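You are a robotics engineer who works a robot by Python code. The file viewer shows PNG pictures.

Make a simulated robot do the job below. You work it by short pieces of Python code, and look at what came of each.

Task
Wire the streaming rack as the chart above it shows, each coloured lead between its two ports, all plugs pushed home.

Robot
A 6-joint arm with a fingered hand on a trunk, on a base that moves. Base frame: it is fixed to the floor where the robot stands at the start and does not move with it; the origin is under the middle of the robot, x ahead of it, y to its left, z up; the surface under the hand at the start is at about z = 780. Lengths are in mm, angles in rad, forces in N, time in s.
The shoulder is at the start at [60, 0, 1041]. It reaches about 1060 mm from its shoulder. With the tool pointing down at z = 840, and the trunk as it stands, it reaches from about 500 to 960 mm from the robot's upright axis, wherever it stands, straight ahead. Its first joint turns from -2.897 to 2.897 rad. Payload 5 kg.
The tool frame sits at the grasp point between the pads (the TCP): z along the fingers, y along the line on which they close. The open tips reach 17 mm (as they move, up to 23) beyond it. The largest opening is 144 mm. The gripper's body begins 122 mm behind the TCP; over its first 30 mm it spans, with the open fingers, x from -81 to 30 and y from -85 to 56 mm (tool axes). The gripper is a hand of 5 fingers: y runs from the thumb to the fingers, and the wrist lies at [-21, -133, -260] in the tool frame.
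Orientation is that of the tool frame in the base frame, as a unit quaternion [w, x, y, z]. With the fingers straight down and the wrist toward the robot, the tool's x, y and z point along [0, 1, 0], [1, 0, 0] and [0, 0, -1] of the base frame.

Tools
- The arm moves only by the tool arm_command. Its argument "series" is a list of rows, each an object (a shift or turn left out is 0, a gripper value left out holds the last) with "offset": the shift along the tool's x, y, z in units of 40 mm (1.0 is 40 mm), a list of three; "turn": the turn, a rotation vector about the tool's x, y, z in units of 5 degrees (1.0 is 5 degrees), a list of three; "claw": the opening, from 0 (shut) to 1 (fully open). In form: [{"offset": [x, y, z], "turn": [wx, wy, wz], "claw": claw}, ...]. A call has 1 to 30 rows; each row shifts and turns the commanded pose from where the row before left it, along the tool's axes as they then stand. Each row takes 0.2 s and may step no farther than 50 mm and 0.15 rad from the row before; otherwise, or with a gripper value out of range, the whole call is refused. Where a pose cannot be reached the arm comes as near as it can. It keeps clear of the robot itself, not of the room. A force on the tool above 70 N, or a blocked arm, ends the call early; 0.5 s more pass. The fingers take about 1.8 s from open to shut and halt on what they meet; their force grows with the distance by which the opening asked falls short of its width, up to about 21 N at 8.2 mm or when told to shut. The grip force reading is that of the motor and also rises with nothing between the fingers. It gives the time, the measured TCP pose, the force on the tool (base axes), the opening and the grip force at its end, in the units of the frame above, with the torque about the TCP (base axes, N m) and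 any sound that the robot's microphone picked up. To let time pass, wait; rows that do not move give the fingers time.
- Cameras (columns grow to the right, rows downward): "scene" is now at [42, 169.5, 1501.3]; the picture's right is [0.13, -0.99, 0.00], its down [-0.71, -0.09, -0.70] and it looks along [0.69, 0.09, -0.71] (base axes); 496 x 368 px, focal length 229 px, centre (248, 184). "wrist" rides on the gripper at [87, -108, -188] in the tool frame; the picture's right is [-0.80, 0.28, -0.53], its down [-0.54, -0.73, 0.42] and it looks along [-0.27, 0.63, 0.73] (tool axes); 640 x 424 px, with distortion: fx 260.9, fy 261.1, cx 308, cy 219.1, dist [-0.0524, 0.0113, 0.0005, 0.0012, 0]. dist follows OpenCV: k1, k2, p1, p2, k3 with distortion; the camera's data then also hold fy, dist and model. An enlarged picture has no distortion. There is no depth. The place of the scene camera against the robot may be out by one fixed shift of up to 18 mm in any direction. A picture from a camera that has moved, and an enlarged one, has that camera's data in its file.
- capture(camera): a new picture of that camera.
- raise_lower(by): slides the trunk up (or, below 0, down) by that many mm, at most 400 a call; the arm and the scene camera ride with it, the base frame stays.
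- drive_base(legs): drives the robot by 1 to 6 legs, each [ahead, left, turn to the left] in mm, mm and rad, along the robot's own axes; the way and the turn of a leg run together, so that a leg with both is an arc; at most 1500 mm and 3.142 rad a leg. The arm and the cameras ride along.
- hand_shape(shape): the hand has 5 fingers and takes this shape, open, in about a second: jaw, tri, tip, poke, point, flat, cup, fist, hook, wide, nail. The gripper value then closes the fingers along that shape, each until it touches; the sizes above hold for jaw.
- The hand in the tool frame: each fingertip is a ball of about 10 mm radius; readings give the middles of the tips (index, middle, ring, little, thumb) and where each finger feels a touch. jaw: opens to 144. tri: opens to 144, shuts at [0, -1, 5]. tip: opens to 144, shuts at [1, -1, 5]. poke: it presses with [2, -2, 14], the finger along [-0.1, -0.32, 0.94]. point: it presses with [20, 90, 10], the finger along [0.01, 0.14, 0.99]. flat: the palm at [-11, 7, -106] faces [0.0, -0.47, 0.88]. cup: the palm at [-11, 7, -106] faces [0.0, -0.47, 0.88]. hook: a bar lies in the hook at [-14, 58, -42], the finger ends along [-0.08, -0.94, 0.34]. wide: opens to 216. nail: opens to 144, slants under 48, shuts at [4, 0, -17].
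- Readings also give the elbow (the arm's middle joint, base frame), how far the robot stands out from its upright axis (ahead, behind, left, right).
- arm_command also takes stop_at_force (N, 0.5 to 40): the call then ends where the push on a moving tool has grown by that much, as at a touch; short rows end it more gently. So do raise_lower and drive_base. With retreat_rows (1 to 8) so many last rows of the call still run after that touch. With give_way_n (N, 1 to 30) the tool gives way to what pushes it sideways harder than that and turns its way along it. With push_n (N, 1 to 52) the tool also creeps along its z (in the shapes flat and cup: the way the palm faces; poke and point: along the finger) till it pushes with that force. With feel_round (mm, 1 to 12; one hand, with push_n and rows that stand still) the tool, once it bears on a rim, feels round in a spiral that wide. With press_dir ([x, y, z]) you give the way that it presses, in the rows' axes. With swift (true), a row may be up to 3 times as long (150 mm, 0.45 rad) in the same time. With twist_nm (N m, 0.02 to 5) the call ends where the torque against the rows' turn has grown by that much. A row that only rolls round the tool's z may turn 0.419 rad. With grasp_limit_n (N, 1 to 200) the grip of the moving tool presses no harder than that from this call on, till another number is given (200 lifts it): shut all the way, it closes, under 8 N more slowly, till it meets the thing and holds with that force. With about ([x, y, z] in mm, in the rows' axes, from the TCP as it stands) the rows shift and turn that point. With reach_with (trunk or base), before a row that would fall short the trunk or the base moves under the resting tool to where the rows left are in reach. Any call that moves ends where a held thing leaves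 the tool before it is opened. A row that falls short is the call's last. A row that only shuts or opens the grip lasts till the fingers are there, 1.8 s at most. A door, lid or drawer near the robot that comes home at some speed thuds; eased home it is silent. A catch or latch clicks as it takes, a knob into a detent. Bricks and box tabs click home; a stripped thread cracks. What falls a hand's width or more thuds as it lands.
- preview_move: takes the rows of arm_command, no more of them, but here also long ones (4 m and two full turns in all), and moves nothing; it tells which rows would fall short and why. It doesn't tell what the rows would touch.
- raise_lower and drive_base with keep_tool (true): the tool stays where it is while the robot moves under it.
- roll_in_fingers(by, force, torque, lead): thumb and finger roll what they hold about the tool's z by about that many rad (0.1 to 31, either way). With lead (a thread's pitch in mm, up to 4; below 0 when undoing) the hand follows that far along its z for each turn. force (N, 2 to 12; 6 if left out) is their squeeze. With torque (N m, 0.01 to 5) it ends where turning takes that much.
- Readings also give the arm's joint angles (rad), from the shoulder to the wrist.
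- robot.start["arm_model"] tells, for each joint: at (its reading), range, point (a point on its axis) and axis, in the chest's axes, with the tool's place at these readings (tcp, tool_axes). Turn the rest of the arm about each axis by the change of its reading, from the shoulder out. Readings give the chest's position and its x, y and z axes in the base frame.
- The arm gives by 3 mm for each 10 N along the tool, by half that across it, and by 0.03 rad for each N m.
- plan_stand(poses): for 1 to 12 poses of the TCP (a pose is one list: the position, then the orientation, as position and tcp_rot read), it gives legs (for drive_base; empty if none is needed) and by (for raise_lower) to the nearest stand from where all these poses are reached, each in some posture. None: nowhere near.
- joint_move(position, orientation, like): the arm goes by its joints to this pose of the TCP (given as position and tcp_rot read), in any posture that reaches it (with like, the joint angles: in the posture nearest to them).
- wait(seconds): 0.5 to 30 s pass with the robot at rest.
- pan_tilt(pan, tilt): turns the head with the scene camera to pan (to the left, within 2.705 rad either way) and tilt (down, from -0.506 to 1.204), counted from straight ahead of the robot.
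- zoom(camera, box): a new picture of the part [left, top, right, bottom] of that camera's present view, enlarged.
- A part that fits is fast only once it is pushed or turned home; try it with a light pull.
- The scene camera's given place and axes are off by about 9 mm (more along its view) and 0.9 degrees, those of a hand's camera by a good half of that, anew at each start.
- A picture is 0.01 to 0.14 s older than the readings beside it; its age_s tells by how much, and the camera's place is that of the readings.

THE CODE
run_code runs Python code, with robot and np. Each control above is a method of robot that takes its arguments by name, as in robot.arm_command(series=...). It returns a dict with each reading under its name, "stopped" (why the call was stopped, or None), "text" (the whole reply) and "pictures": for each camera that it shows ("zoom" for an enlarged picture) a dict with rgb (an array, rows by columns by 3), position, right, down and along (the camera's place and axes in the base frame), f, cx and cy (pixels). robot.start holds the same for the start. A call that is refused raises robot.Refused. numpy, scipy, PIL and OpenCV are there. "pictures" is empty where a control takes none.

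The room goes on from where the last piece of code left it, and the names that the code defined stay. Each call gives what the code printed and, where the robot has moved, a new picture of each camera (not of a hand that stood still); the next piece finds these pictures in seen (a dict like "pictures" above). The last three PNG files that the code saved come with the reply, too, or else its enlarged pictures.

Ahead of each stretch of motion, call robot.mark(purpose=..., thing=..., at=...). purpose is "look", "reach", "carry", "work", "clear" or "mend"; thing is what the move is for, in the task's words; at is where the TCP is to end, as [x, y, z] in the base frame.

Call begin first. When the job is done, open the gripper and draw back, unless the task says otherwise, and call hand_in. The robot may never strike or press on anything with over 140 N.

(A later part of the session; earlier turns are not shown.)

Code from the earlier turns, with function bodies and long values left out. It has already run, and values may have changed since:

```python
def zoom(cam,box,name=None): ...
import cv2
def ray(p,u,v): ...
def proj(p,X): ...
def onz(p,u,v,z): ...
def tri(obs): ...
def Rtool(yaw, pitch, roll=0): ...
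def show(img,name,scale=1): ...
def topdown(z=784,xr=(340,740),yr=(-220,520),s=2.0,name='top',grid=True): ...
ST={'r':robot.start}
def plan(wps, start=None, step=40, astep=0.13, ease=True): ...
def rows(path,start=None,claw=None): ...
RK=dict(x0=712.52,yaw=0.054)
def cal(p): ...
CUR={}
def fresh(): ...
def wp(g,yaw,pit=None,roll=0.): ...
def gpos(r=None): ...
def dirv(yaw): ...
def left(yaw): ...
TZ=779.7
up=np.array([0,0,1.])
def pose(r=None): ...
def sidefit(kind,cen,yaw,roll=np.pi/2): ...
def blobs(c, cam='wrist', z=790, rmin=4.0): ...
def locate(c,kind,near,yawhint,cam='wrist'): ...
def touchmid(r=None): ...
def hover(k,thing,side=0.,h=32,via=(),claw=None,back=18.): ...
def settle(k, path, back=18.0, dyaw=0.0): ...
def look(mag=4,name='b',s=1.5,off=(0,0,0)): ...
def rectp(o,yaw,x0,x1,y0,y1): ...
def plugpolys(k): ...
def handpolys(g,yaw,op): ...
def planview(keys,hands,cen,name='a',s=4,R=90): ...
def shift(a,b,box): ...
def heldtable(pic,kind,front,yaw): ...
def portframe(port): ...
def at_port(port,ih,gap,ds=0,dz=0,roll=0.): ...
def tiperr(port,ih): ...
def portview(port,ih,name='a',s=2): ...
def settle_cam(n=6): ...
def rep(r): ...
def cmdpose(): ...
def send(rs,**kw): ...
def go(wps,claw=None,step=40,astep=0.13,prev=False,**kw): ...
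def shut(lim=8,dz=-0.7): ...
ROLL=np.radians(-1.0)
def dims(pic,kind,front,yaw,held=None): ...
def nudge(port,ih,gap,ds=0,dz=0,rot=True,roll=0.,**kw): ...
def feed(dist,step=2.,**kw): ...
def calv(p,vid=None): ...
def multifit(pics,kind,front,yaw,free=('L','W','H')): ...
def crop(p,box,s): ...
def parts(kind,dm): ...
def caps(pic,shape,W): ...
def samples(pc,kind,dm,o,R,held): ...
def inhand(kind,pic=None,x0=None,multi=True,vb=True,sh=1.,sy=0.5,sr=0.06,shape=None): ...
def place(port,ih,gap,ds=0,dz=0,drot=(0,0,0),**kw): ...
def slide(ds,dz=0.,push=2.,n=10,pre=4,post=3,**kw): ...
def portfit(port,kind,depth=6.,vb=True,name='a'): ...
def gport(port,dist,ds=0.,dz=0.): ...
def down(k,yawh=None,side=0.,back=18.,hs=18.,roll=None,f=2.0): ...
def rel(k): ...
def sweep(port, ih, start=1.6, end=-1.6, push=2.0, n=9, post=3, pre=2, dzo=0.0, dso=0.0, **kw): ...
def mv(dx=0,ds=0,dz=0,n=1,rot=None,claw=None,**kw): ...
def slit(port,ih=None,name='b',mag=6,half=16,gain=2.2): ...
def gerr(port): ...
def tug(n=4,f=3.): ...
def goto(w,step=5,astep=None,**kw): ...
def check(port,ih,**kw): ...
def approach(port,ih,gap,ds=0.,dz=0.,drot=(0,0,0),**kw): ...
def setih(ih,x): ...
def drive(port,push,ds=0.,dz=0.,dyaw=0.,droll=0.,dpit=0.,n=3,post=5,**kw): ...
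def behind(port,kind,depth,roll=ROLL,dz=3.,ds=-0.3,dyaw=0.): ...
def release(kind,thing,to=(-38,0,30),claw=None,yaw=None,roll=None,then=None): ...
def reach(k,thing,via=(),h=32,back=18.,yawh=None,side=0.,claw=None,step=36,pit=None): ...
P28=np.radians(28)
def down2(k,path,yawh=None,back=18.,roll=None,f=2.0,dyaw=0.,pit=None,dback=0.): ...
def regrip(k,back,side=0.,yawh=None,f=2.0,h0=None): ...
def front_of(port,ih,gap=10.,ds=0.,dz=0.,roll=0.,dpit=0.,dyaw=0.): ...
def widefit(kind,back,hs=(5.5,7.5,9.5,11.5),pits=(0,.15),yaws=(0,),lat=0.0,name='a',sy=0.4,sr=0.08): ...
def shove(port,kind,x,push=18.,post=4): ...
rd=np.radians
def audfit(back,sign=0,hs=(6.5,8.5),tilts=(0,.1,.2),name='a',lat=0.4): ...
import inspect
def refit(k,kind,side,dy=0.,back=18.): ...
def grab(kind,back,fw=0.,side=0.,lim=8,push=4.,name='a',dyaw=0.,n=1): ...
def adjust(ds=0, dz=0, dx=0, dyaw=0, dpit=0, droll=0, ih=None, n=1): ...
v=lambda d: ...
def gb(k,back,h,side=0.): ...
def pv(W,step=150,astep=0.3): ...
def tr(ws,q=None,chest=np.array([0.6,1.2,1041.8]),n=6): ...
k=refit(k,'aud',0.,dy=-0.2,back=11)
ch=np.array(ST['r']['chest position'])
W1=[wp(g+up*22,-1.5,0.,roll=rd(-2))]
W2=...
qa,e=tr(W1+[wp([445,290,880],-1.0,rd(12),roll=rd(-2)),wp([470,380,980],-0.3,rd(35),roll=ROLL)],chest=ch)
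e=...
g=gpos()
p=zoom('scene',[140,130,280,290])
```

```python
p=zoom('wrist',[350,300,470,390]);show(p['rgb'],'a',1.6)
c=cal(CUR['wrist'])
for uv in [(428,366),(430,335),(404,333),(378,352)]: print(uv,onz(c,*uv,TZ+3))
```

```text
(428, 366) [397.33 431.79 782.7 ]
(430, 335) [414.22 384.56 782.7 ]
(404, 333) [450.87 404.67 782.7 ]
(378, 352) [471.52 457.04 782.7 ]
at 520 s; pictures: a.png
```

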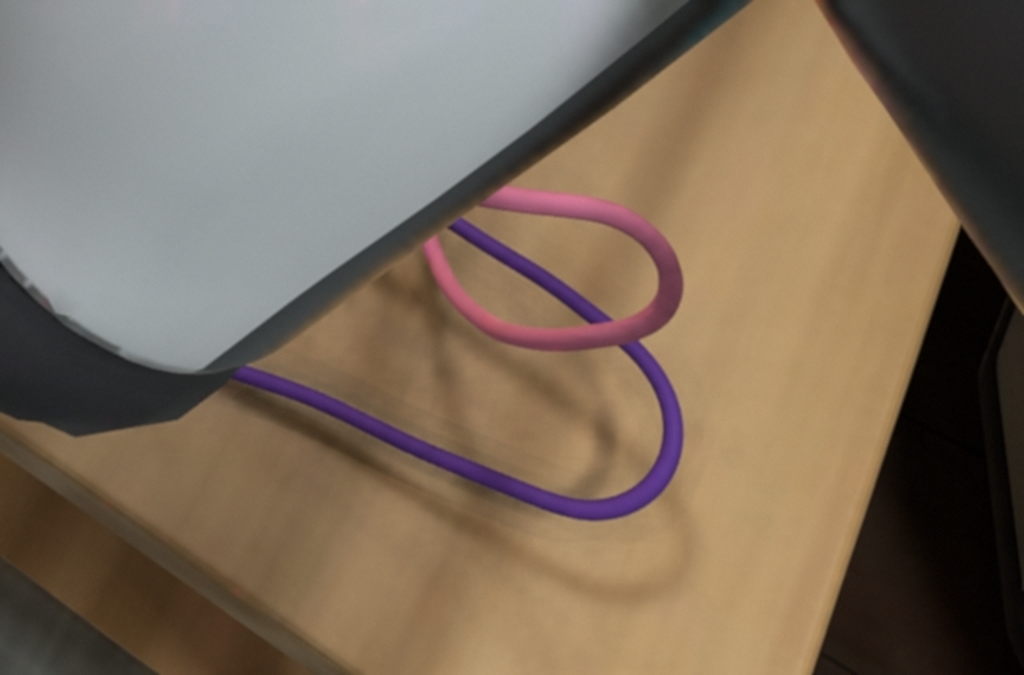

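```python
def wproj(w,X):
    c=dict(cal(CUR['wrist']));p,R=pose();p1,R1=w[0],Rtool(*w[1]);T=R1@R.T
    for a in('right','down','along'): c[a]=T@np.array(c[a])
    c['position']=p1+T@(np.array(c['position'])-p);return np.round(proj(c,np.array(X,float)))
qc=np.array(ST['r']['joint angles']);ch=np.array(ST['r']['chest position'])
for P,yh,pt in(([485,540,1240],0.4,48),([510,540,1240],0.4,35),([510,540,1240],0.6,30),([500,540,1240],0.4,70),([500,540,1240],0.8,40),([500,540,1240],1.0,25)):
    w=wp(P,yh,rd(pt),roll=ROLL);q,e=tr([w],chest=ch);print(P,yh,pt,np.round(q[3:],1),'%.0f'%e,wproj(w,[[470,440,790],[460,500,830],[400,440,783]]).tolist())
```

```text
[485, 540, 1240] 0.4 48 [ 1.  -1.7  2.   2. ] 0 [[393.0, 353.0], [382.0, 376.0], [424.0, 375.0]]
[510, 540, 1240] 0.4 35 [ 0.6 -1.8  2.3  1.4] 0 [[355.0, 350.0], [346.0, 373.0], [382.0, 372.0]]
[510, 540, 1240] 0.6 30 [ 0.8 -1.5  2.1  1.4] 0 [[342.0, 355.0], [328.0, 375.0], [364.0, 383.0]]
[500, 540, 1240] 0.4 70 [ 1.4 -1.9  1.8  2.5] 0 [[496.0, 367.0], [486.0, 397.0], [547.0, 391.0]]
[500, 540, 1240] 0.8 40 [ 1.3 -1.4  1.6  1.8] 0 [[379.0, 370.0], [359.0, 387.0], [401.0, 404.0]]
[500, 540, 1240] 1.0 25 [ 1.1 -1.2  1.7  1.3] 0 [[326.0, 366.0], [304.0, 377.0], [336.0, 402.0]]
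at 520 s; pictures: none, as the robot has not moved
```

```python
r=go([wp([490,545,1235],0.4,rd(56),roll=ROLL)],step=22,astep=0.1)
fresh();p=zoom('wrist',[370,315,500,410]);show(p['rgb'],'a',1.6)
```

```text
t 522.3 G [ 490.9  543.5 1235. ] yaw 0.392 pitch 56.2 roll -0.9 F [0.4, 0.4, -0.2] open 3.2 grip 11.9  (2) err [ 1.  -1.6  0. ]
   > touch: [[3.1, 4.5, -11.3], -, -, -, [2.2, -5.9, -11.9]]
at 525 s; pictures: scene, wrist, a.png
```

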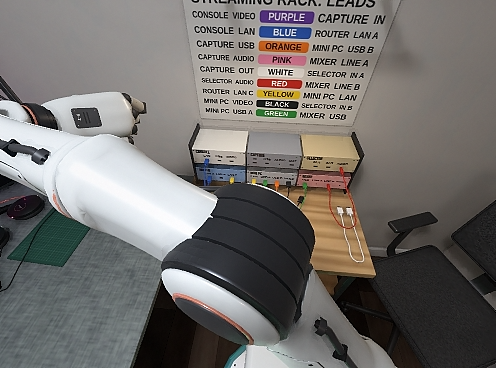

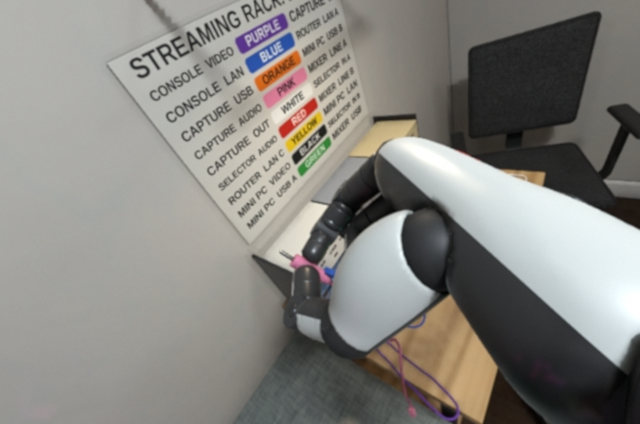

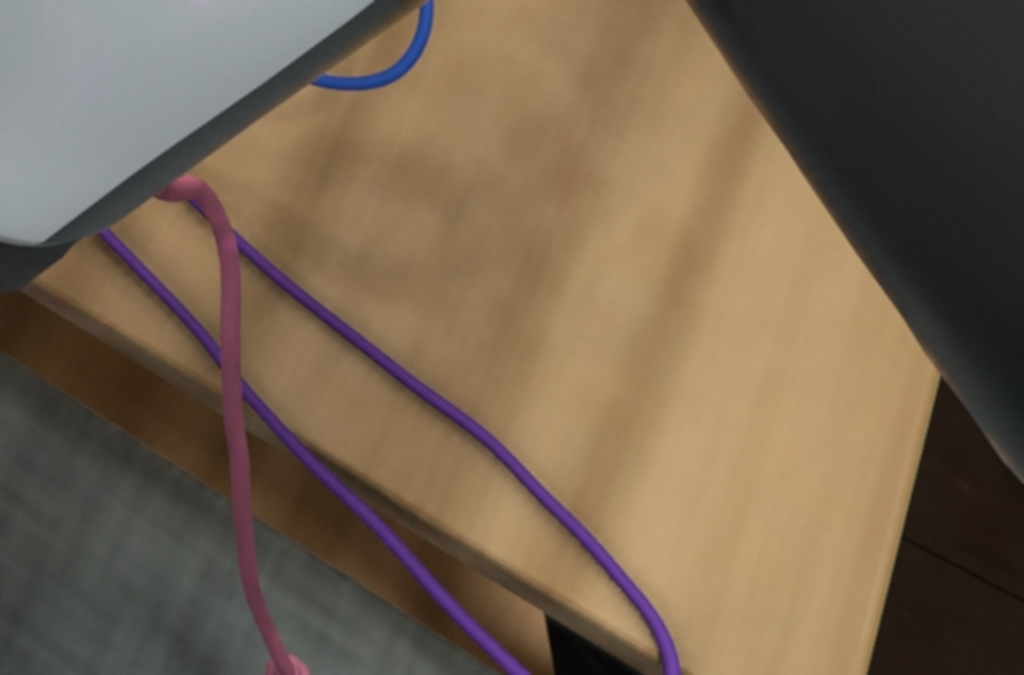

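```python
fresh();p=zoom('wrist',[350,325,500,424]);show(p['rgb'],'a',1.6)
c=cal(CUR['wrist'])
for uv in [(450,420),(457,405),(378,350),(395,342),(432,368)]: print(uv,onz(c,*uv,TZ+3))
print('p1 if z=800',onz(c,412,411,800.),onz(c,412,411,830.))
```

```text
(450, 420) [397.73 518.91 782.7 ]
(457, 405) [396.33 490.43 782.7 ]
(378, 350) [564.43 480.49 782.7 ]
(395, 342) [541.13 446.06 782.7 ]
(432, 368) [456.04 454.95 782.7 ]
p1 if z=800 [453.38 545.41 800.  ] [448.56 548.49 830.  ]
at 529 s; pictures: a.png
```

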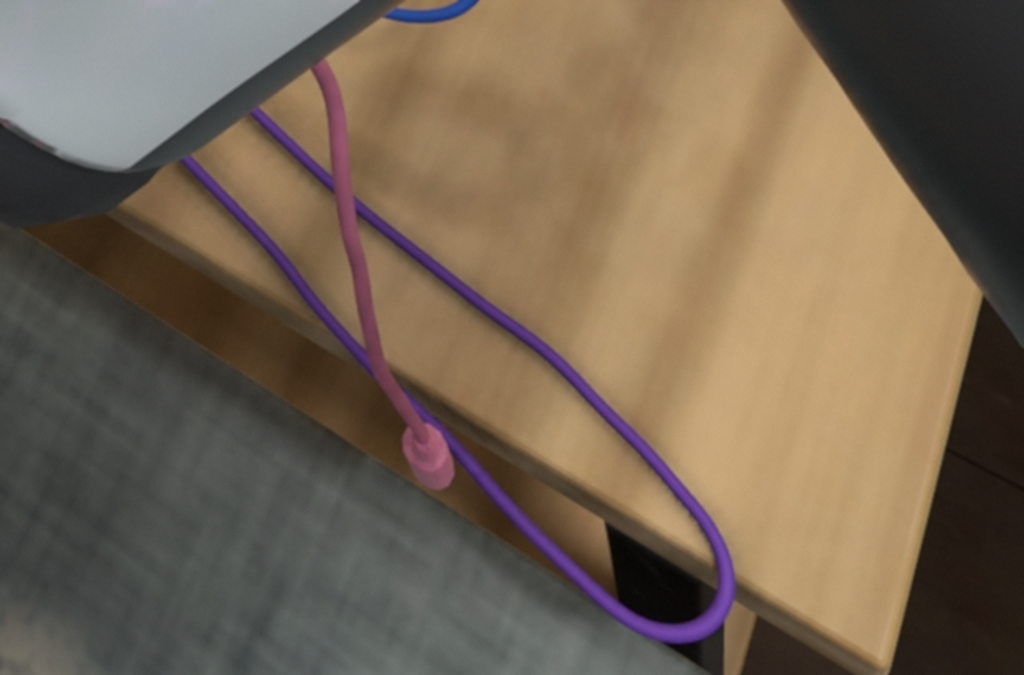

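```python
qc=np.array(ST['r']['joint angles']);ch=np.array(ST['r']['chest position'])
A=[wp([490,400,1245],0.35,rd(56),roll=ROLL),wp([490,60,1245],0.1,rd(56),roll=ROLL),wp([555,-65,1235],0.0,rd(56),roll=ROLL)]
B=[wp([555,-65,1195],0.,rd(56),roll=ROLL),wp([480,-65,1140],-0.1,rd(52),roll=ROLL),wp([450,-45,1070],-0.3,rd(42),roll=ROLL),wp([465,15,990],-0.3,rd(30),roll=ROLL),wp([530,20,900],-0.15,rd(15),roll=ROLL),wp([585,-10,815],-0.1,rd(4),roll=ROLL)]
q=qc
for w in A+B:
    q,e=tr([w],q,chest=ch,n=5);print(np.round(q,2),'%.0f'%e)
```

```text
[-1.19  0.1   0.    1.64 -1.7   1.82  2.33] 0
[-0.7  -0.54  0.    2.22 -1.6   1.57  2.28] 0
[-0.24 -0.47  0.    2.2  -1.44  1.14  2.32] 0
[-0.24 -0.45  0.    2.29 -1.49  1.09  2.45] 0
[-0.37 -0.57  0.    2.46 -1.53  1.34  2.45] 0
[-0.49 -0.37  0.    2.42 -1.46  1.61  2.49] 0
[-0.54 -0.09  0.    2.3  -1.28  1.57  2.5 ] 0
[-0.39  0.21  0.    2.12 -1.15  1.34  2.28] 0
[-0.25  0.51  0.    1.89 -1.1   1.27  2.07] 0
at 529 s; pictures: none, as the robot has not moved
```

```python
pv(A+B[:3],step=60,astep=0.14)
robot.mark(purpose='carry',thing='pink lead to the free space in front of the mixer',at=[585.,-10.,775.])
r=go(A,step=27,astep=0.1)
fresh();p=zoom('scene',[230,130,400,290]);show(p['rgb'],'a',1.8)
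```

```text
16 every row is in reach
t 537.8 G [ 553.2  -68.8 1231.3] yaw -0.006 pitch 56.1 roll -0.8 F [-1.1, 0.2, -0.3] open 3.1 grip 12.2  (1) err [-1.8 -3.8 -3.7]
   > touch: [[2.8, 3.9, -11.8], -, -, -, [2.1, -5.8, -10.7]]
at 538 s; pictures: scene, wrist, a.png
```

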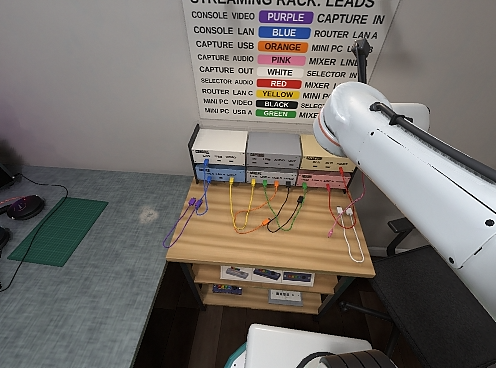

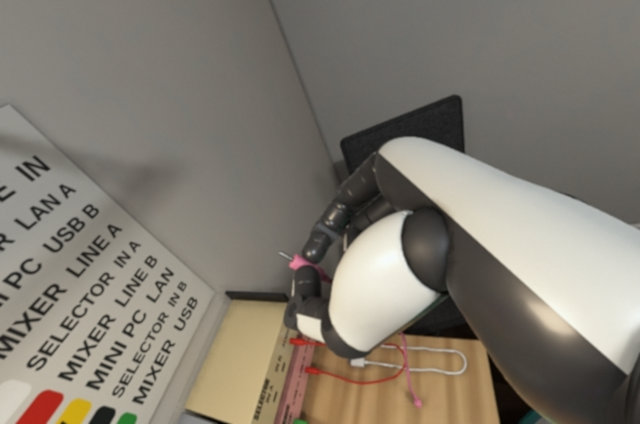

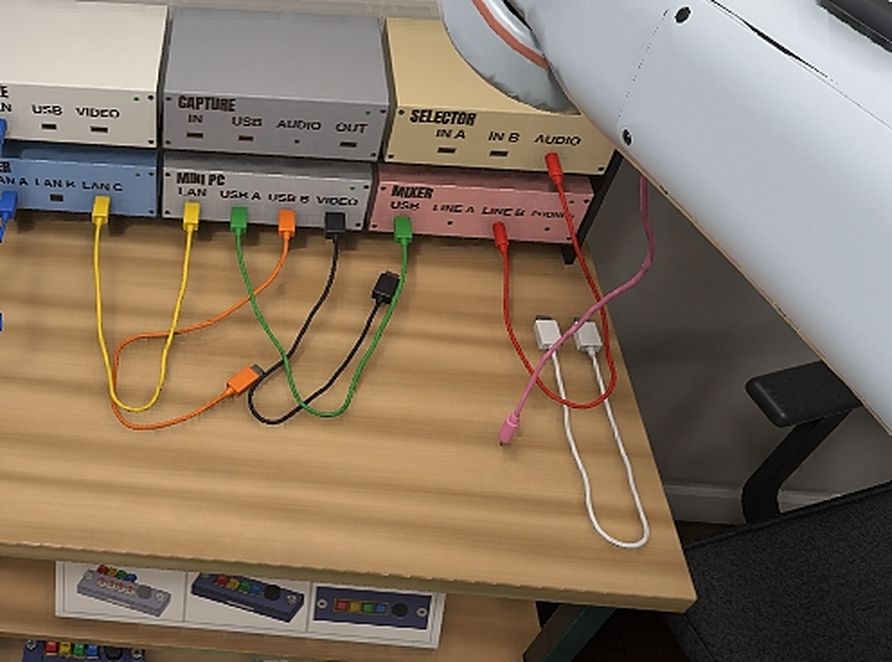

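```python
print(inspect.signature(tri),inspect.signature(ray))
fresh();cs,cw=cal(CUR['scene']),cal(CUR['wrist'])
def pinkblob(pic,box):
    im=pic['rgb'].astype(float)[box[1]:box[3],box[0]:box[2]];m=((im[...,0]-im[...,1]>35)&(im[...,2]>im[...,1]+5)).astype(np.uint8)
    d=cv2.distanceTransform(m,cv2.DIST_L2,3);i=np.unravel_index(cv2.GaussianBlur(d,(0,0),1).argmax(),d.shape);return (i[1]+box[0],i[0]+box[1])
a=pinkblob(CUR['scene'],[310,215,345,250]);b=pinkblob(CUR['wrist'],[395,380,445,424]);print(a,b)
def tri2(c1,u1,c2,u2):
    A=np.zeros((3,3));B=np.zeros(3)
    for c,u in((c1,u1),(c2,u2)):
        o=np.array(c['position'],float);d=onz(c,*u,700.)-o;d/=np.linalg.norm(d);M=np.eye(3)-np.outer(d,d);A+=M;B+=M@o
    return np.linalg.solve(A,B)
print(tri2(cs,a,cw,b))
topdown(xr=(350,740),yr=(250,600),s=2.4,name='a')
```

```text
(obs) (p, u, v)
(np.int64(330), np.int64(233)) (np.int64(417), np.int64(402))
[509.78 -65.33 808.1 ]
at 538 s; pictures: a.png
```

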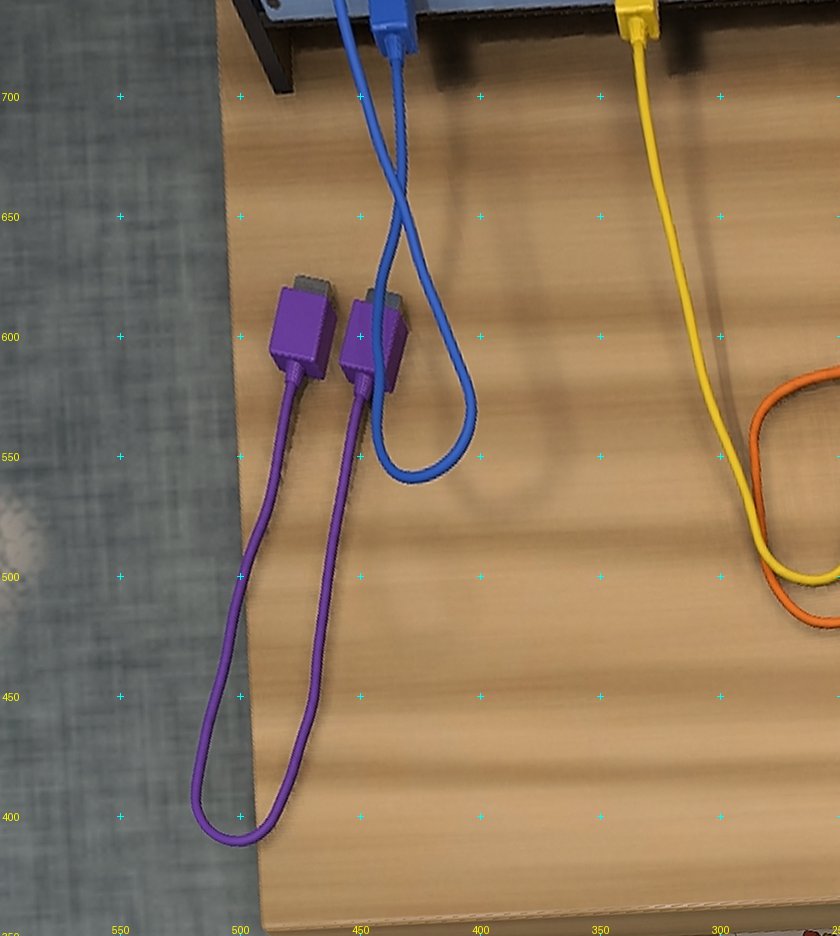

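```python
B=[wp([550,-66,1222],0.,rd(56),roll=ROLL),wp([480,-62,1180],-0.1,rd(52),roll=ROLL),wp([448,-25,1110],-0.3,rd(42),roll=ROLL),wp([455,45,1020],-0.4,rd(30),roll=ROLL),wp([520,45,925],-0.35,rd(15),roll=ROLL),wp([585,-8,825],-0.2,rd(5),roll=ROLL)]
r=go(B,step=26,astep=0.1)
fresh();topdown(xr=(350,740),yr=(-220,200),s=2.4,name='a');look(5,'b',1.4)
```

```text
t 543.5 G [586.5  -7.1 824.1] yaw -0.200 pitch 5.0 roll -0.8 F [0.7, 0.1, -0.7] open 3.1 grip 11.9  (1) err [ 1.5  1.  -0.9]
   > touch: [[2.8, 3.9, -11.2], -, -, -, [2.7, -5.9, -11.2]]
at 543 s; pictures: scene, wrist, a.png, b.png
```

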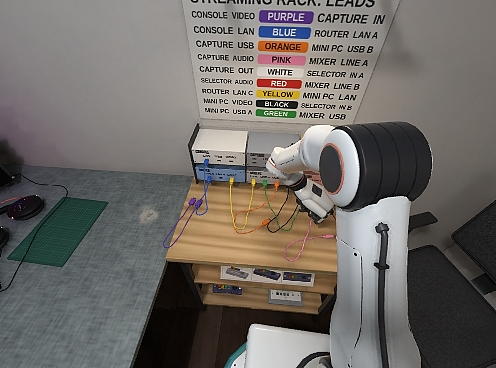

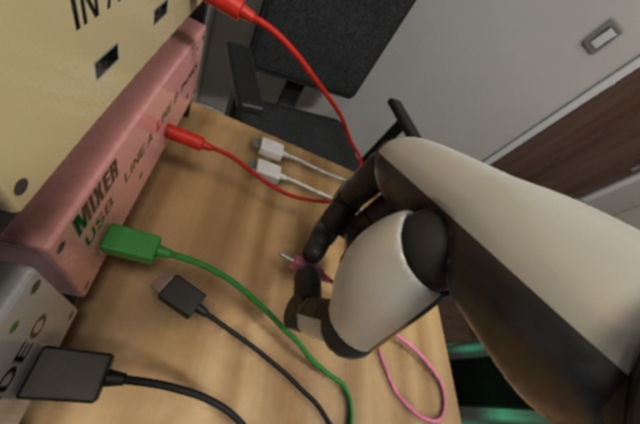

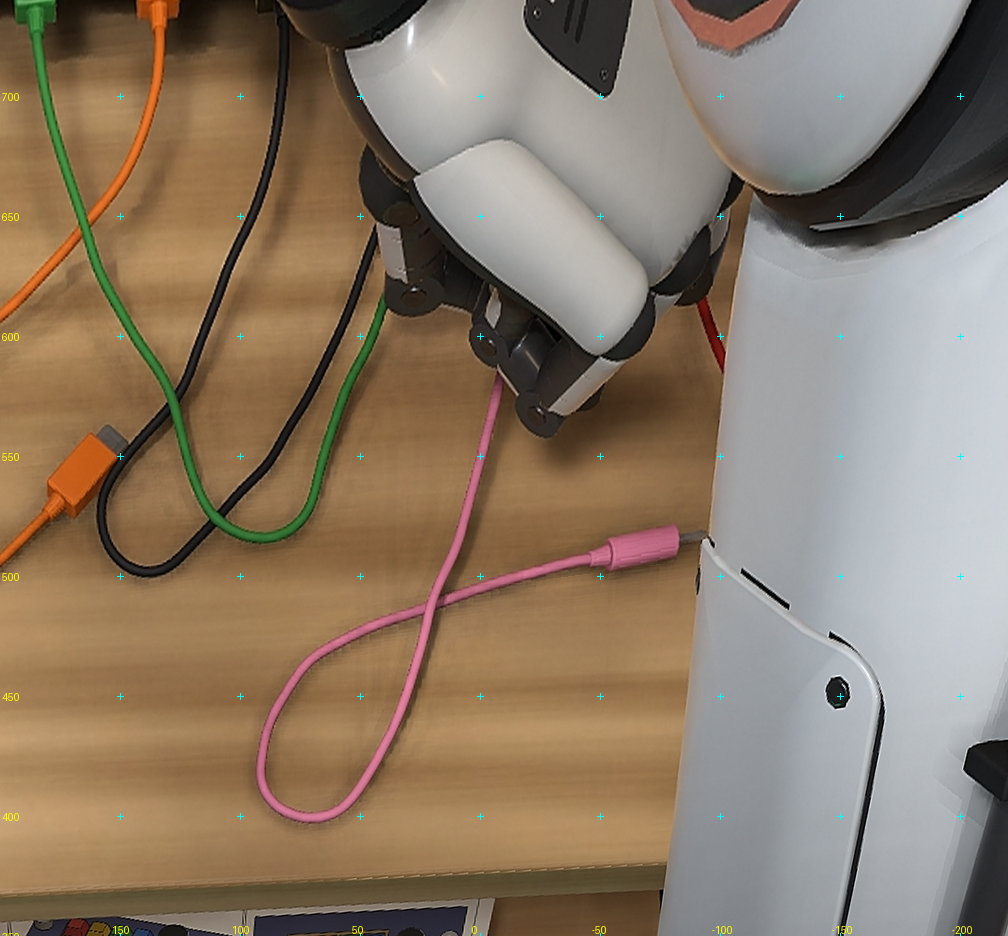

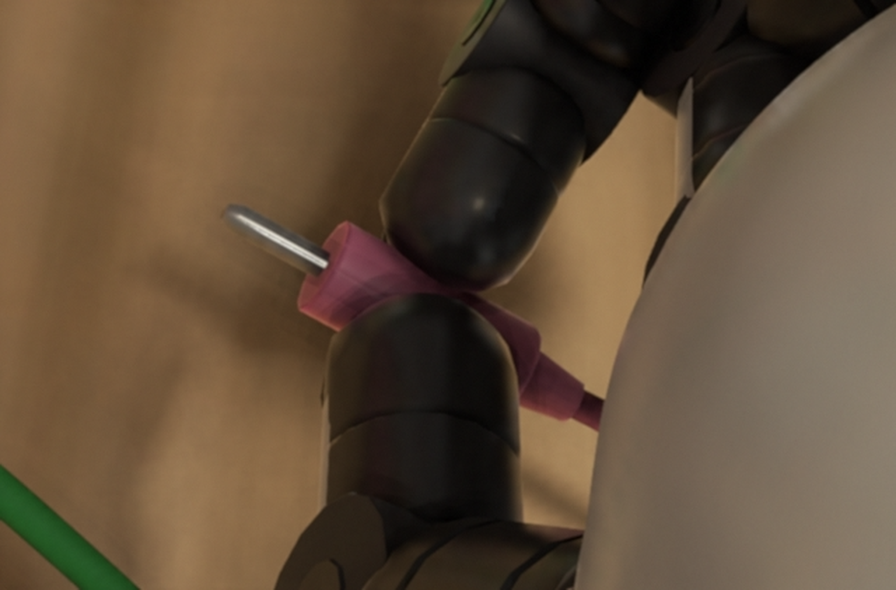

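```python
PIT=rd(0)
r=go([wp([583,-20,806],-0.12,rd(2),roll=ROLL),wp([582,-21,TZ+12.5],-0.1,rd(0),roll=ROLL)],step=6,astep=0.05,stop_at_force=1.5)
print('height',gpos()[2]-TZ)
R=pose()[1];ST['cmd']=None
r=send([{'claw':21/144}],grasp_limit_n=12)
k=refit(k,'aud',0.,back=12)
```

```text
t 545.8 G [581.  -21.5 792.5] yaw -0.111 pitch 0.3 roll -0.8 F [0.6, 0.5, 0.6] open 4.5 grip 11.6 STOP (1) err 
   > touch: [[1.8, 3.6, -10.7], -, -, -, [2.6, -6.4, -11.6]]
   > stopped in row 8: the force on the tool changed by as much as was asked
height 12.808968536047473
t 547.5 G [581.1 -21.9 792.5] yaw -0.110 pitch 0.3 roll -0.8 F [-0.2, 0.1, -0.1] open 21.2 grip 0.0  (1) err [ 0.  -0.5  0. ]
   > mean force: [-0.37, 0.0, 0.16]
aud front [594.26 -22.89 785.48] yaw -0.130 pitch 0.1 roll -0.0 good 0.86
G vs plug: back 13.2 left -0.8 dyaw 0.019
at 547 s; pictures: scene, wrist, a.png
```

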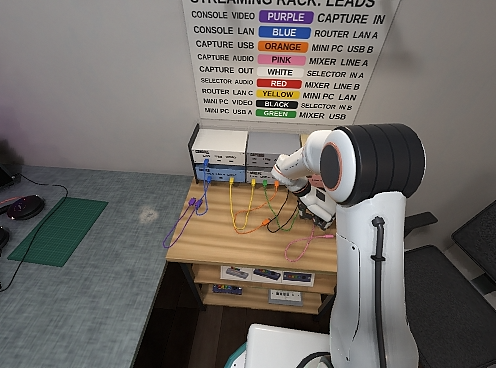

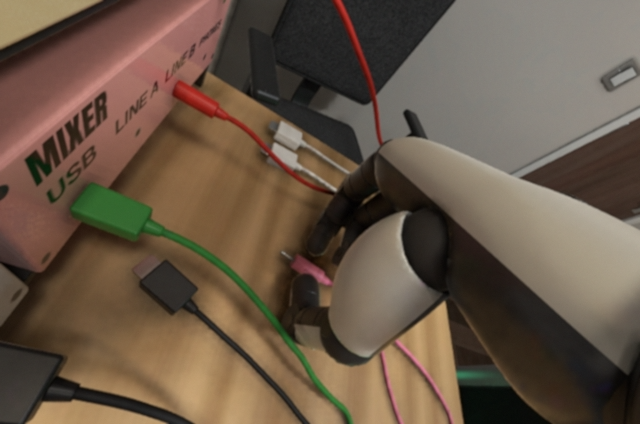

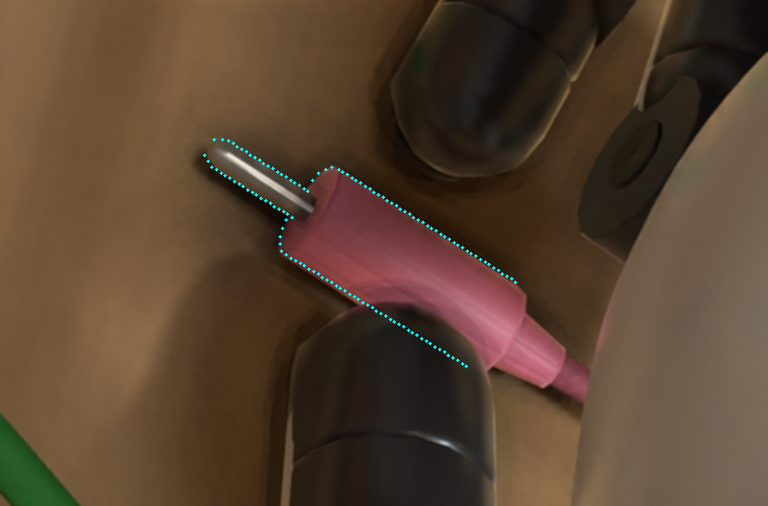

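```python
PIT=P28
g=gb(k,22,0)
robot.mark(purpose='reach',thing='pink plug, by its back end',at=[float(g[0]),float(g[1]),776.])
ST['cmd']=None
r=go([wp(gb(k,18,16),k['yaw'],rd(14),roll=ROLL),wp(g+up*15,k['yaw'],P28,roll=ROLL)],step=10,astep=0.12)
r=go([wp(g+up*8,k['yaw'],P28,roll=ROLL)],step=3,stop_at_force=2.0);print('height',gpos()[2]-TZ)
k=refit(k,'aud',0.,back=22)
```

```text
t 549.1 G [571.  -20.2 796.2] yaw -0.125 pitch 28.0 roll -1.0 F [-0.7, 0.1, -0.6] open 21.2 grip 0.0  (1) err [-1.5 -0.2  1.5]
t 550.5 G [572.2 -21.8 793.3] yaw -0.127 pitch 28.0 roll -1.2 F [-0.6, 0.5, 1.1] open 21.3 grip 0.0 STOP (1) err 
   > touch: [-, -, [-48.9, 40.9, -41.3], -, -]
   > stopped in row 4: the force on the tool changed by as much as was asked
height 13.594000758794664
aud front [594.77 -23.74 785.52] yaw -0.140 pitch -0.3 roll 0.0 good 0.82
G vs plug: back 22.6 left -1.2 dyaw 0.013
at 550 s; pictures: scene, wrist, a.png
```

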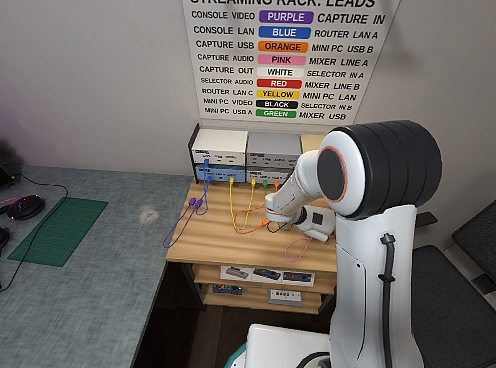

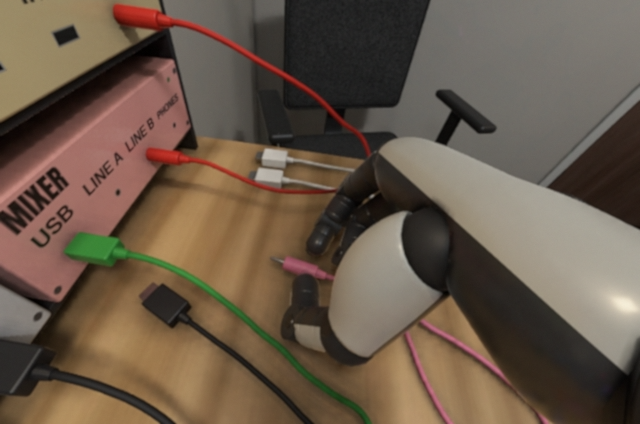

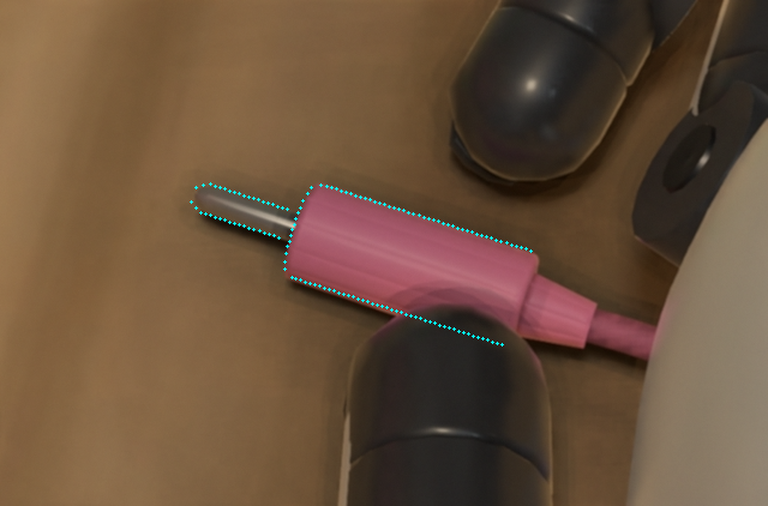

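```python
PIT=rd(23);ST['cmd']=None
g=gb(k,22,0)
r=go([wp(g+up*13,k['yaw'],PIT,roll=ROLL),wp(g+up*8,k['yaw'],PIT,roll=ROLL)],step=3,astep=0.09,stop_at_force=2.0);print('height',gpos()[2]-TZ)
k=refit(k,'aud',0.,back=22);d=gpos()-k['front']
ih=grab('aud',22,fw=float(-d@dirv(k['yaw'])-22),side=float(-d@left(k['yaw'])),lim=10,push=3)
```

```text
t 551.8 G [573.  -18.8 791.1] yaw -0.142 pitch 23.4 roll -0.8 F [0.4, 0.2, 0.1] open 21.3 grip 0.0 STOP (1) err 
   > touch: [-, -, -, -, [-3.2, -20.3, -6.8]]
   > stopped in row 4: the force on the tool changed by as much as was asked
height 11.353211294973676
aud front [594.51 -22.1  785.54] yaw -0.140 pitch -0.4 roll 0.0 good 0.86
G vs plug: back 21.8 left 0.2 dyaw -0.002
t 553.1 G [573.2 -18.3 790.7] yaw -0.142 pitch 23.4 roll -0.8 F [1.1, -0.4, 3.2] open 6.8 grip 5.9  (1) err 
   > mean force: [0.24, 0.22, 2.5]
   > touch: [[2.2, 5.1, -11.2], -, -, -, [-0.5, -13.2, -10.2]]
height 11.0 [5.0, 11.9, -15.6] [3.8, -16.0, -17.7]
inhand [-21.05  -0.22   5.23] deg [0.75 0.53 0.97] good 0.96
at 553 s; pictures: scene, wrist, a.png
```

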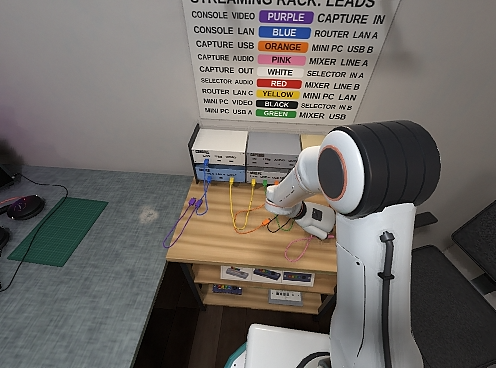

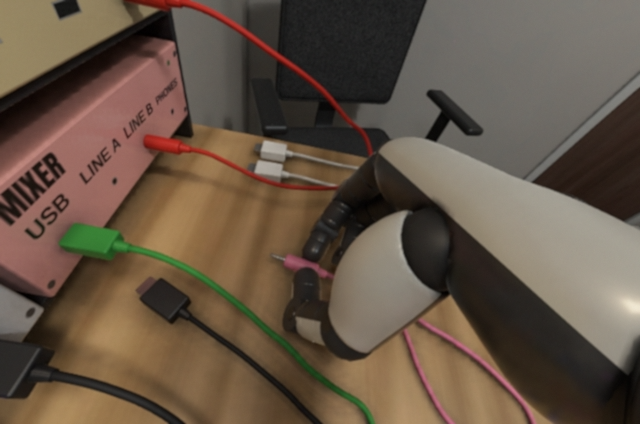

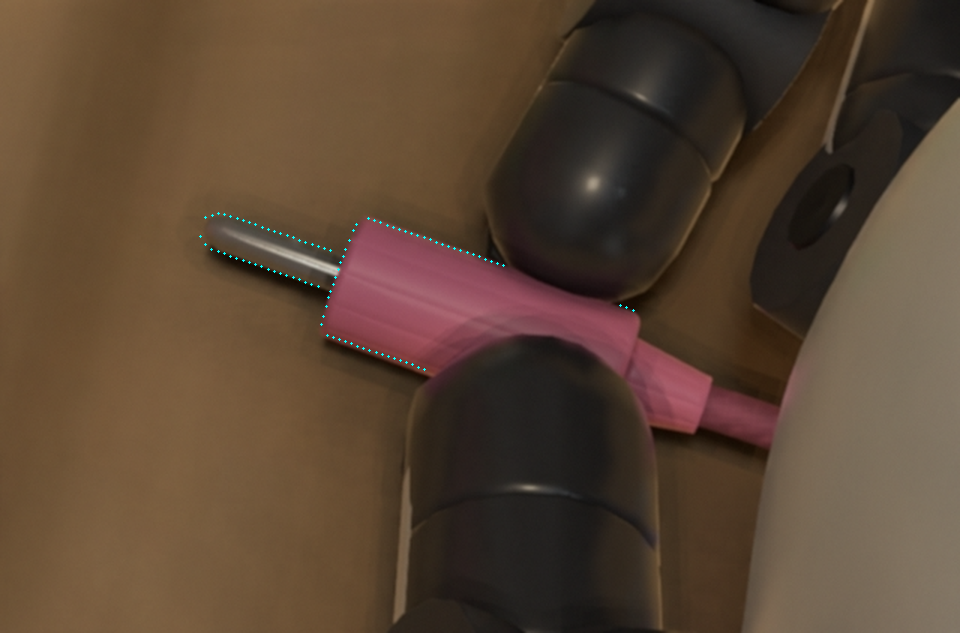

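```python
ih=setih(ih,[-21.1,0.2,8.5,0.0,0.02,0])
w=front_of('mx_a',ih,gap=10,dpit=rd(-1),roll=rd(1))
robot.mark(purpose='carry',thing='pink plug to the mixer line A port',at=[float(x) for x in w[0]])
g=gpos();ST['cmd']=None
r=go([wp(g+up*24,-0.14,roll=ROLL)],step=8,grasp_limit_n=11)
r=go([wp([600,-24,838],-0.06,roll=ROLL),wp(gport('mx_a',72,0,12),RK['yaw'],rd(22),roll=0.),w],step=18,astep=0.1)
ih=audfit(21.1);e=tiperr('mx_a',ih);slit('mx_a',gain=1.6)
topdown(xr=(350,740),yr=(-220,200),s=2.0,name='c')
```

```text
t 554.3 G [573.4 -19.4 812.3] yaw -0.142 pitch 22.8 roll -1.1 F [-0.5, 0.1, -0.6] open 4.0 grip 4.8  (1) err [ 0.1 -1.1 -2.4]
   > touch: [[2.4, 3.5, -10.9], -, -, -, [2.3, -5.6, -11.2]]
t 556.4 G [676.7 -28.1 841. ] yaw 0.047 pitch 21.6 roll -0.1 F [0.4, 0.1, -0.5] open 3.3 grip 5.0  (1) err [-2.2  0.3 -0.7]
   > touch: [[2.3, 3.5, -9.1], -, -, -, [1.1, -6.6, -10.1]]
0.775 [-21.15   0.34   9.51] [1.4 1.8] face -0.6
0.771 [-21.14   0.31   9.42] [1.5 1.9] face -0.5
0.770 [-21.14   0.3    9.43] [1.4 1.8] face -0.6
0.764 [-19.91   0.36   9.55] [4.7 8.1] face 6.6
tip vs port (in, left, up) [-12.     0.47  -2.97] angles [ 1.31  0.39 -0.05]
px/mm 28.263089093116236
at 556 s; pictures: scene, wrist, a.png, b.png, c.png
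```

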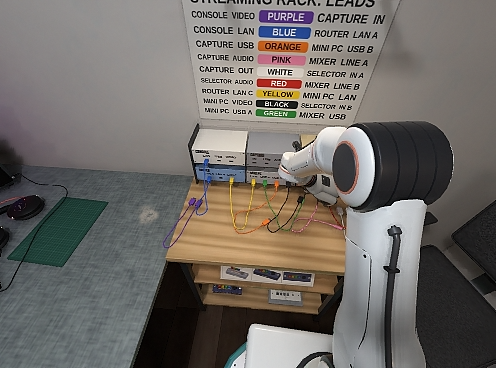

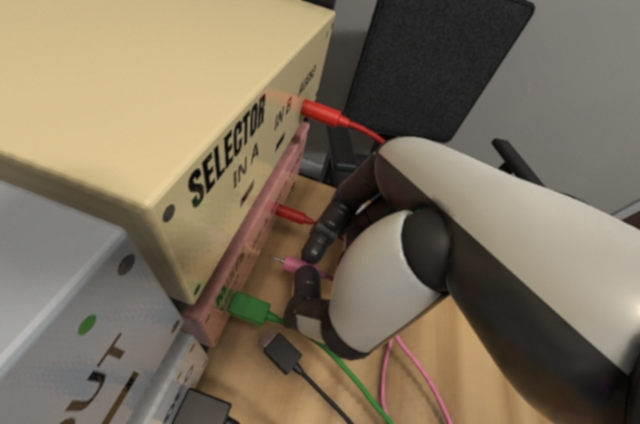

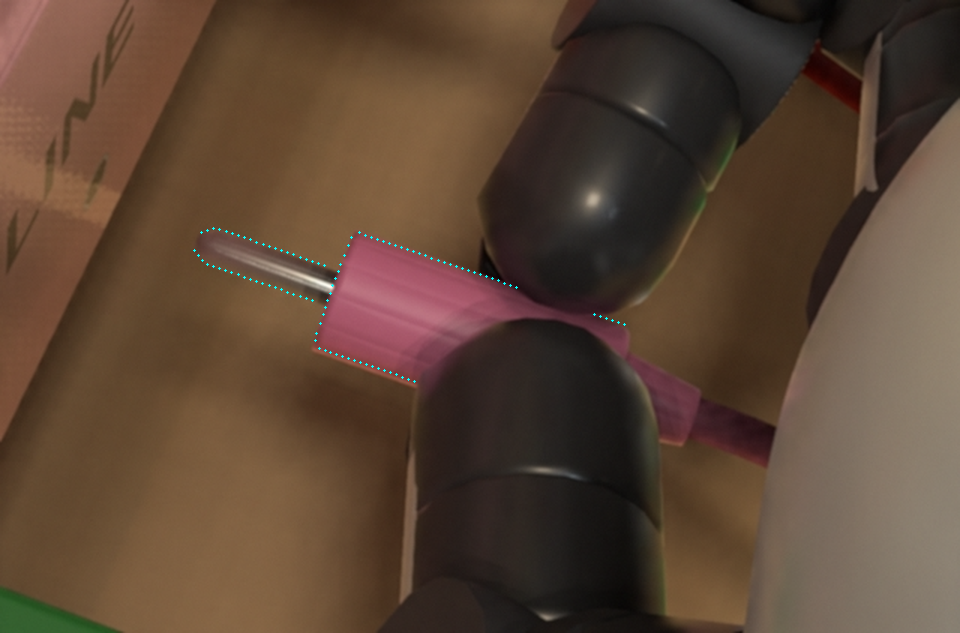

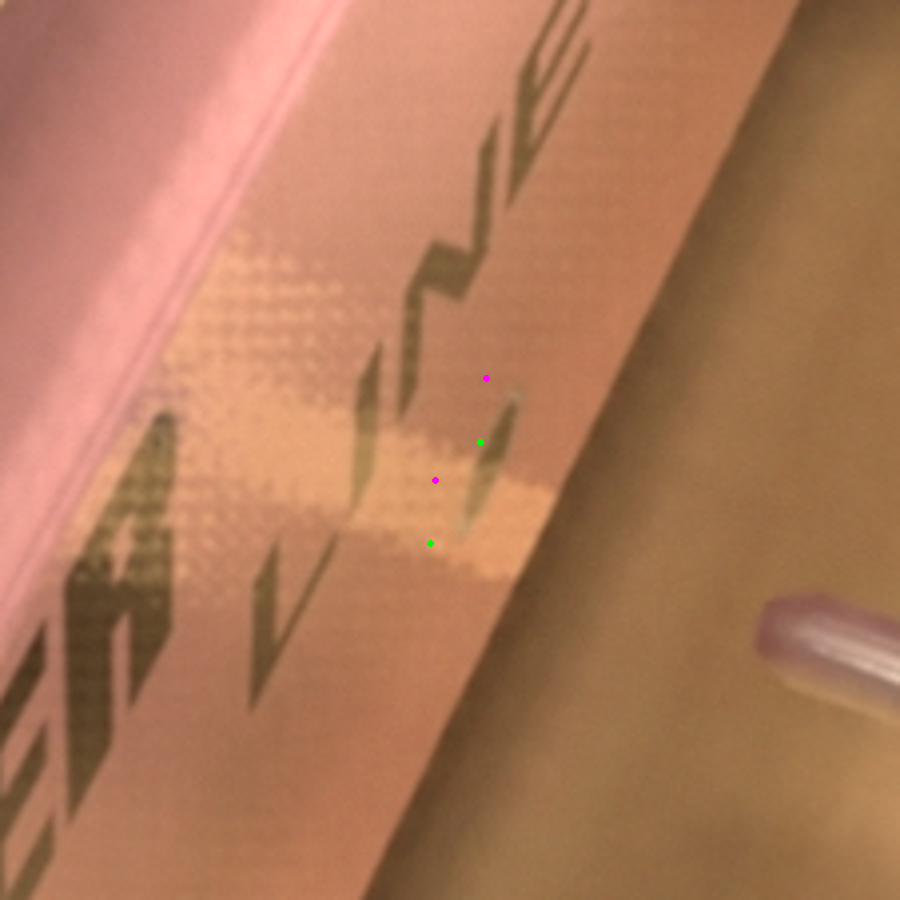

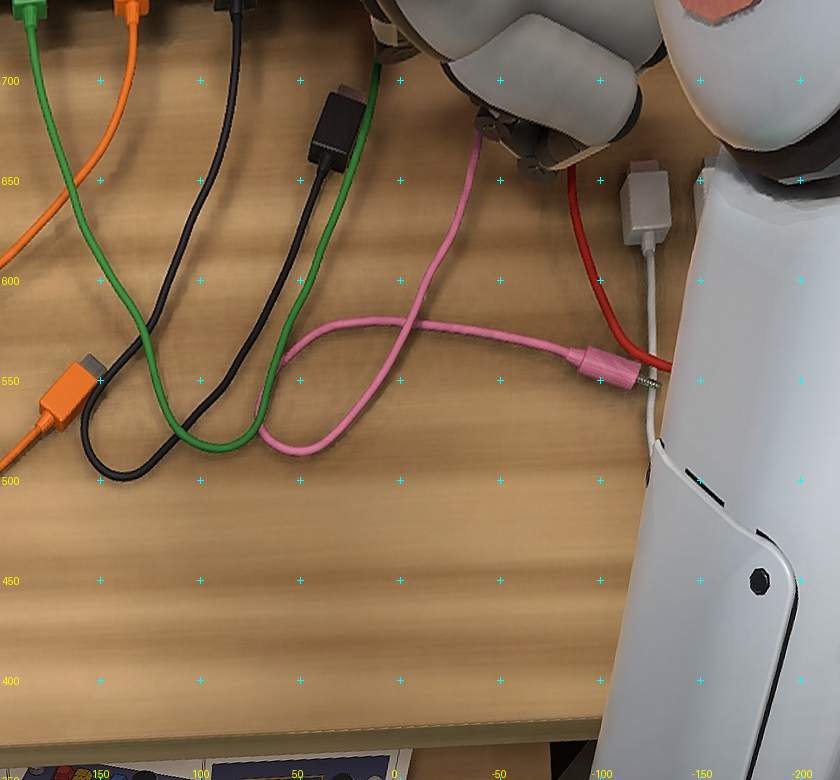

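```python
robot.mark(purpose='work',thing='pink plug into the mixer line A port',at=[float(x) for x in pose()[0]+dirv(RK['yaw'])*24])
r=adjust(dx=7.5,ds=-1.4,dz=1.0,dyaw=-0.01,ih=ih,n=2)
ih=audfit(21.1,hs=(9.4,),tilts=(0.03,.1));e=tiperr('mx_a',ih);slit('mx_a',half=12,gain=1.5)
```

```text
t 557.3 G [685.6 -29.  841.3] yaw 0.046 pitch 21.8 roll 0.0 F [1.0, 1.0, 0.2] open 3.3 grip 4.8  (1) err [-0.8  0.1 -1.4]
   > touch: [[2.3, 4.3, -8.4], -, -, -, [1.4, -6.9, -9.8]]
0.822 [-21.14   0.36   9.47] [1.6 2. ] face -0.3
0.799 [-21.12   0.36   9.56] [1.6 2.3] face -0.1
0.786 [-19.63   0.36   9.52] [5.6 9.7] face 8.4
0.780 [-19.55   0.35   9.46] [ 5.9 10.2] face 9.0
tip vs port (in, left, up) [-3.08 -0.79 -2.31] angles [1.46 0.81 0.05]
px/mm 37.695149094546444
at 557 s; pictures: scene, wrist, a.png, b.png
```

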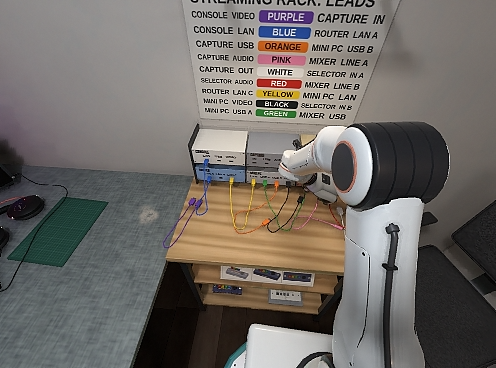

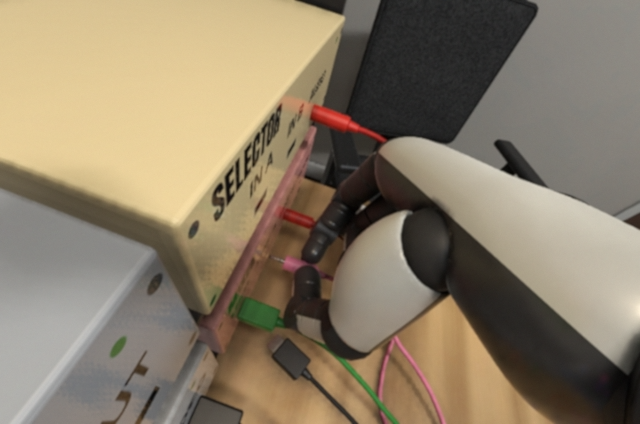

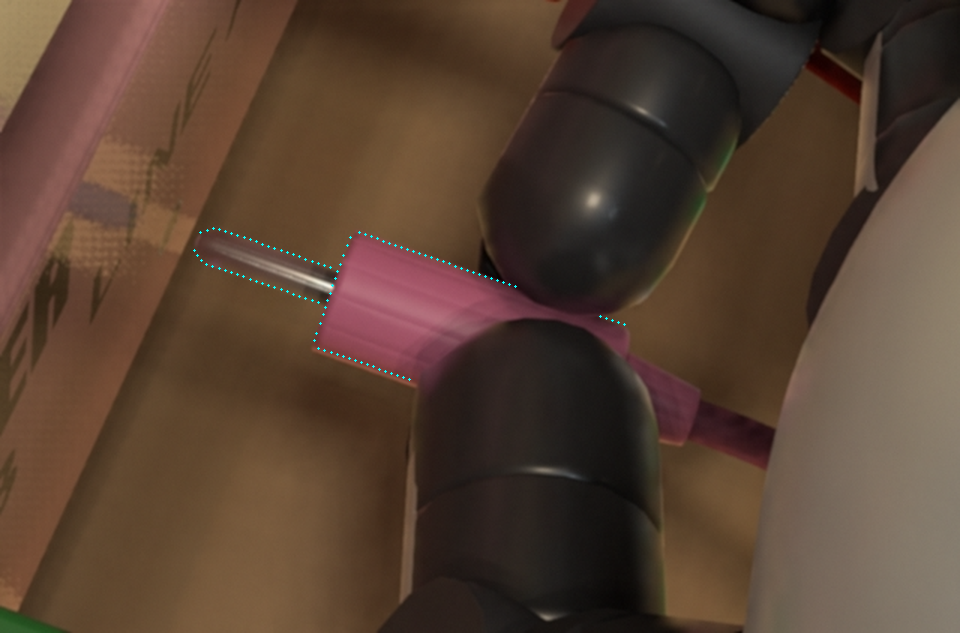

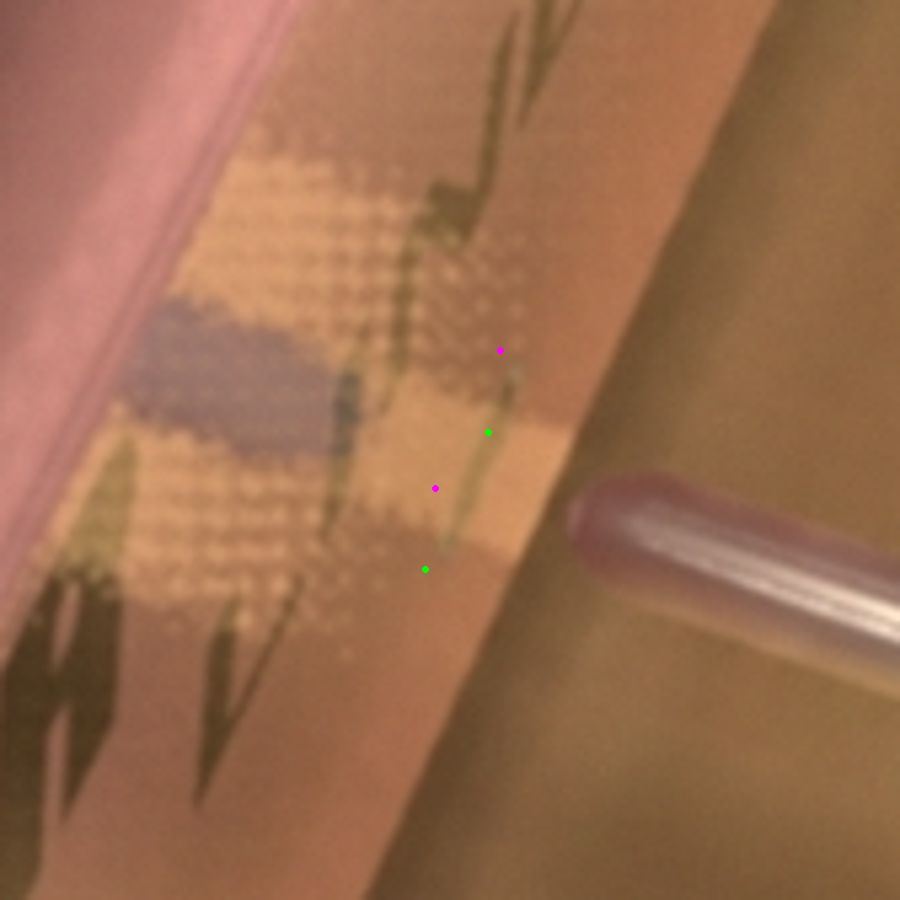

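```python
r=drive('mx_a',3,ds=-0.5,dz=0.4,n=1,post=7)
fresh();gerr('mx_a');e=tiperr('mx_a',ih);ih2=audfit(21.1,hs=(9.4,),tilts=(0.03,.1));slit('mx_a',half=12,gain=1.5)
```

```text
t 559.2 G [693.1 -28.  842.5] yaw 0.040 pitch 21.6 roll -0.1 F [-3.0, 0.4, -0.4] open 3.0 grip 5.6  (1) err 
   > mean force: [-0.3, -0.11, 0.02]
   > touch: [[2.3, 2.1, -8.9], -, -, -, [0.5, -7.5, -9.7]]
G vs port (in,left,up) [-31.49  -1.01   8.73]
tip vs port (in, left, up) [ 4.43 -0.4  -1.26] angles [ 1.11  0.66 -0.11]
0.727 [-19.56   0.34   9.61] [4.5 7.5] face 6.1
0.724 [-19.52   0.34   9.62] [4.5 7.7] face 6.2
0.499 [-20.61   0.35  10.7 ] [-1.2  1.8] face -1.7
0.360 [-16.77   0.33  11.66] [ 5.5 19.9] face 17.4
px/mm 37.94257108316587
at 559 s; pictures: scene, wrist, a.png, b.png
```

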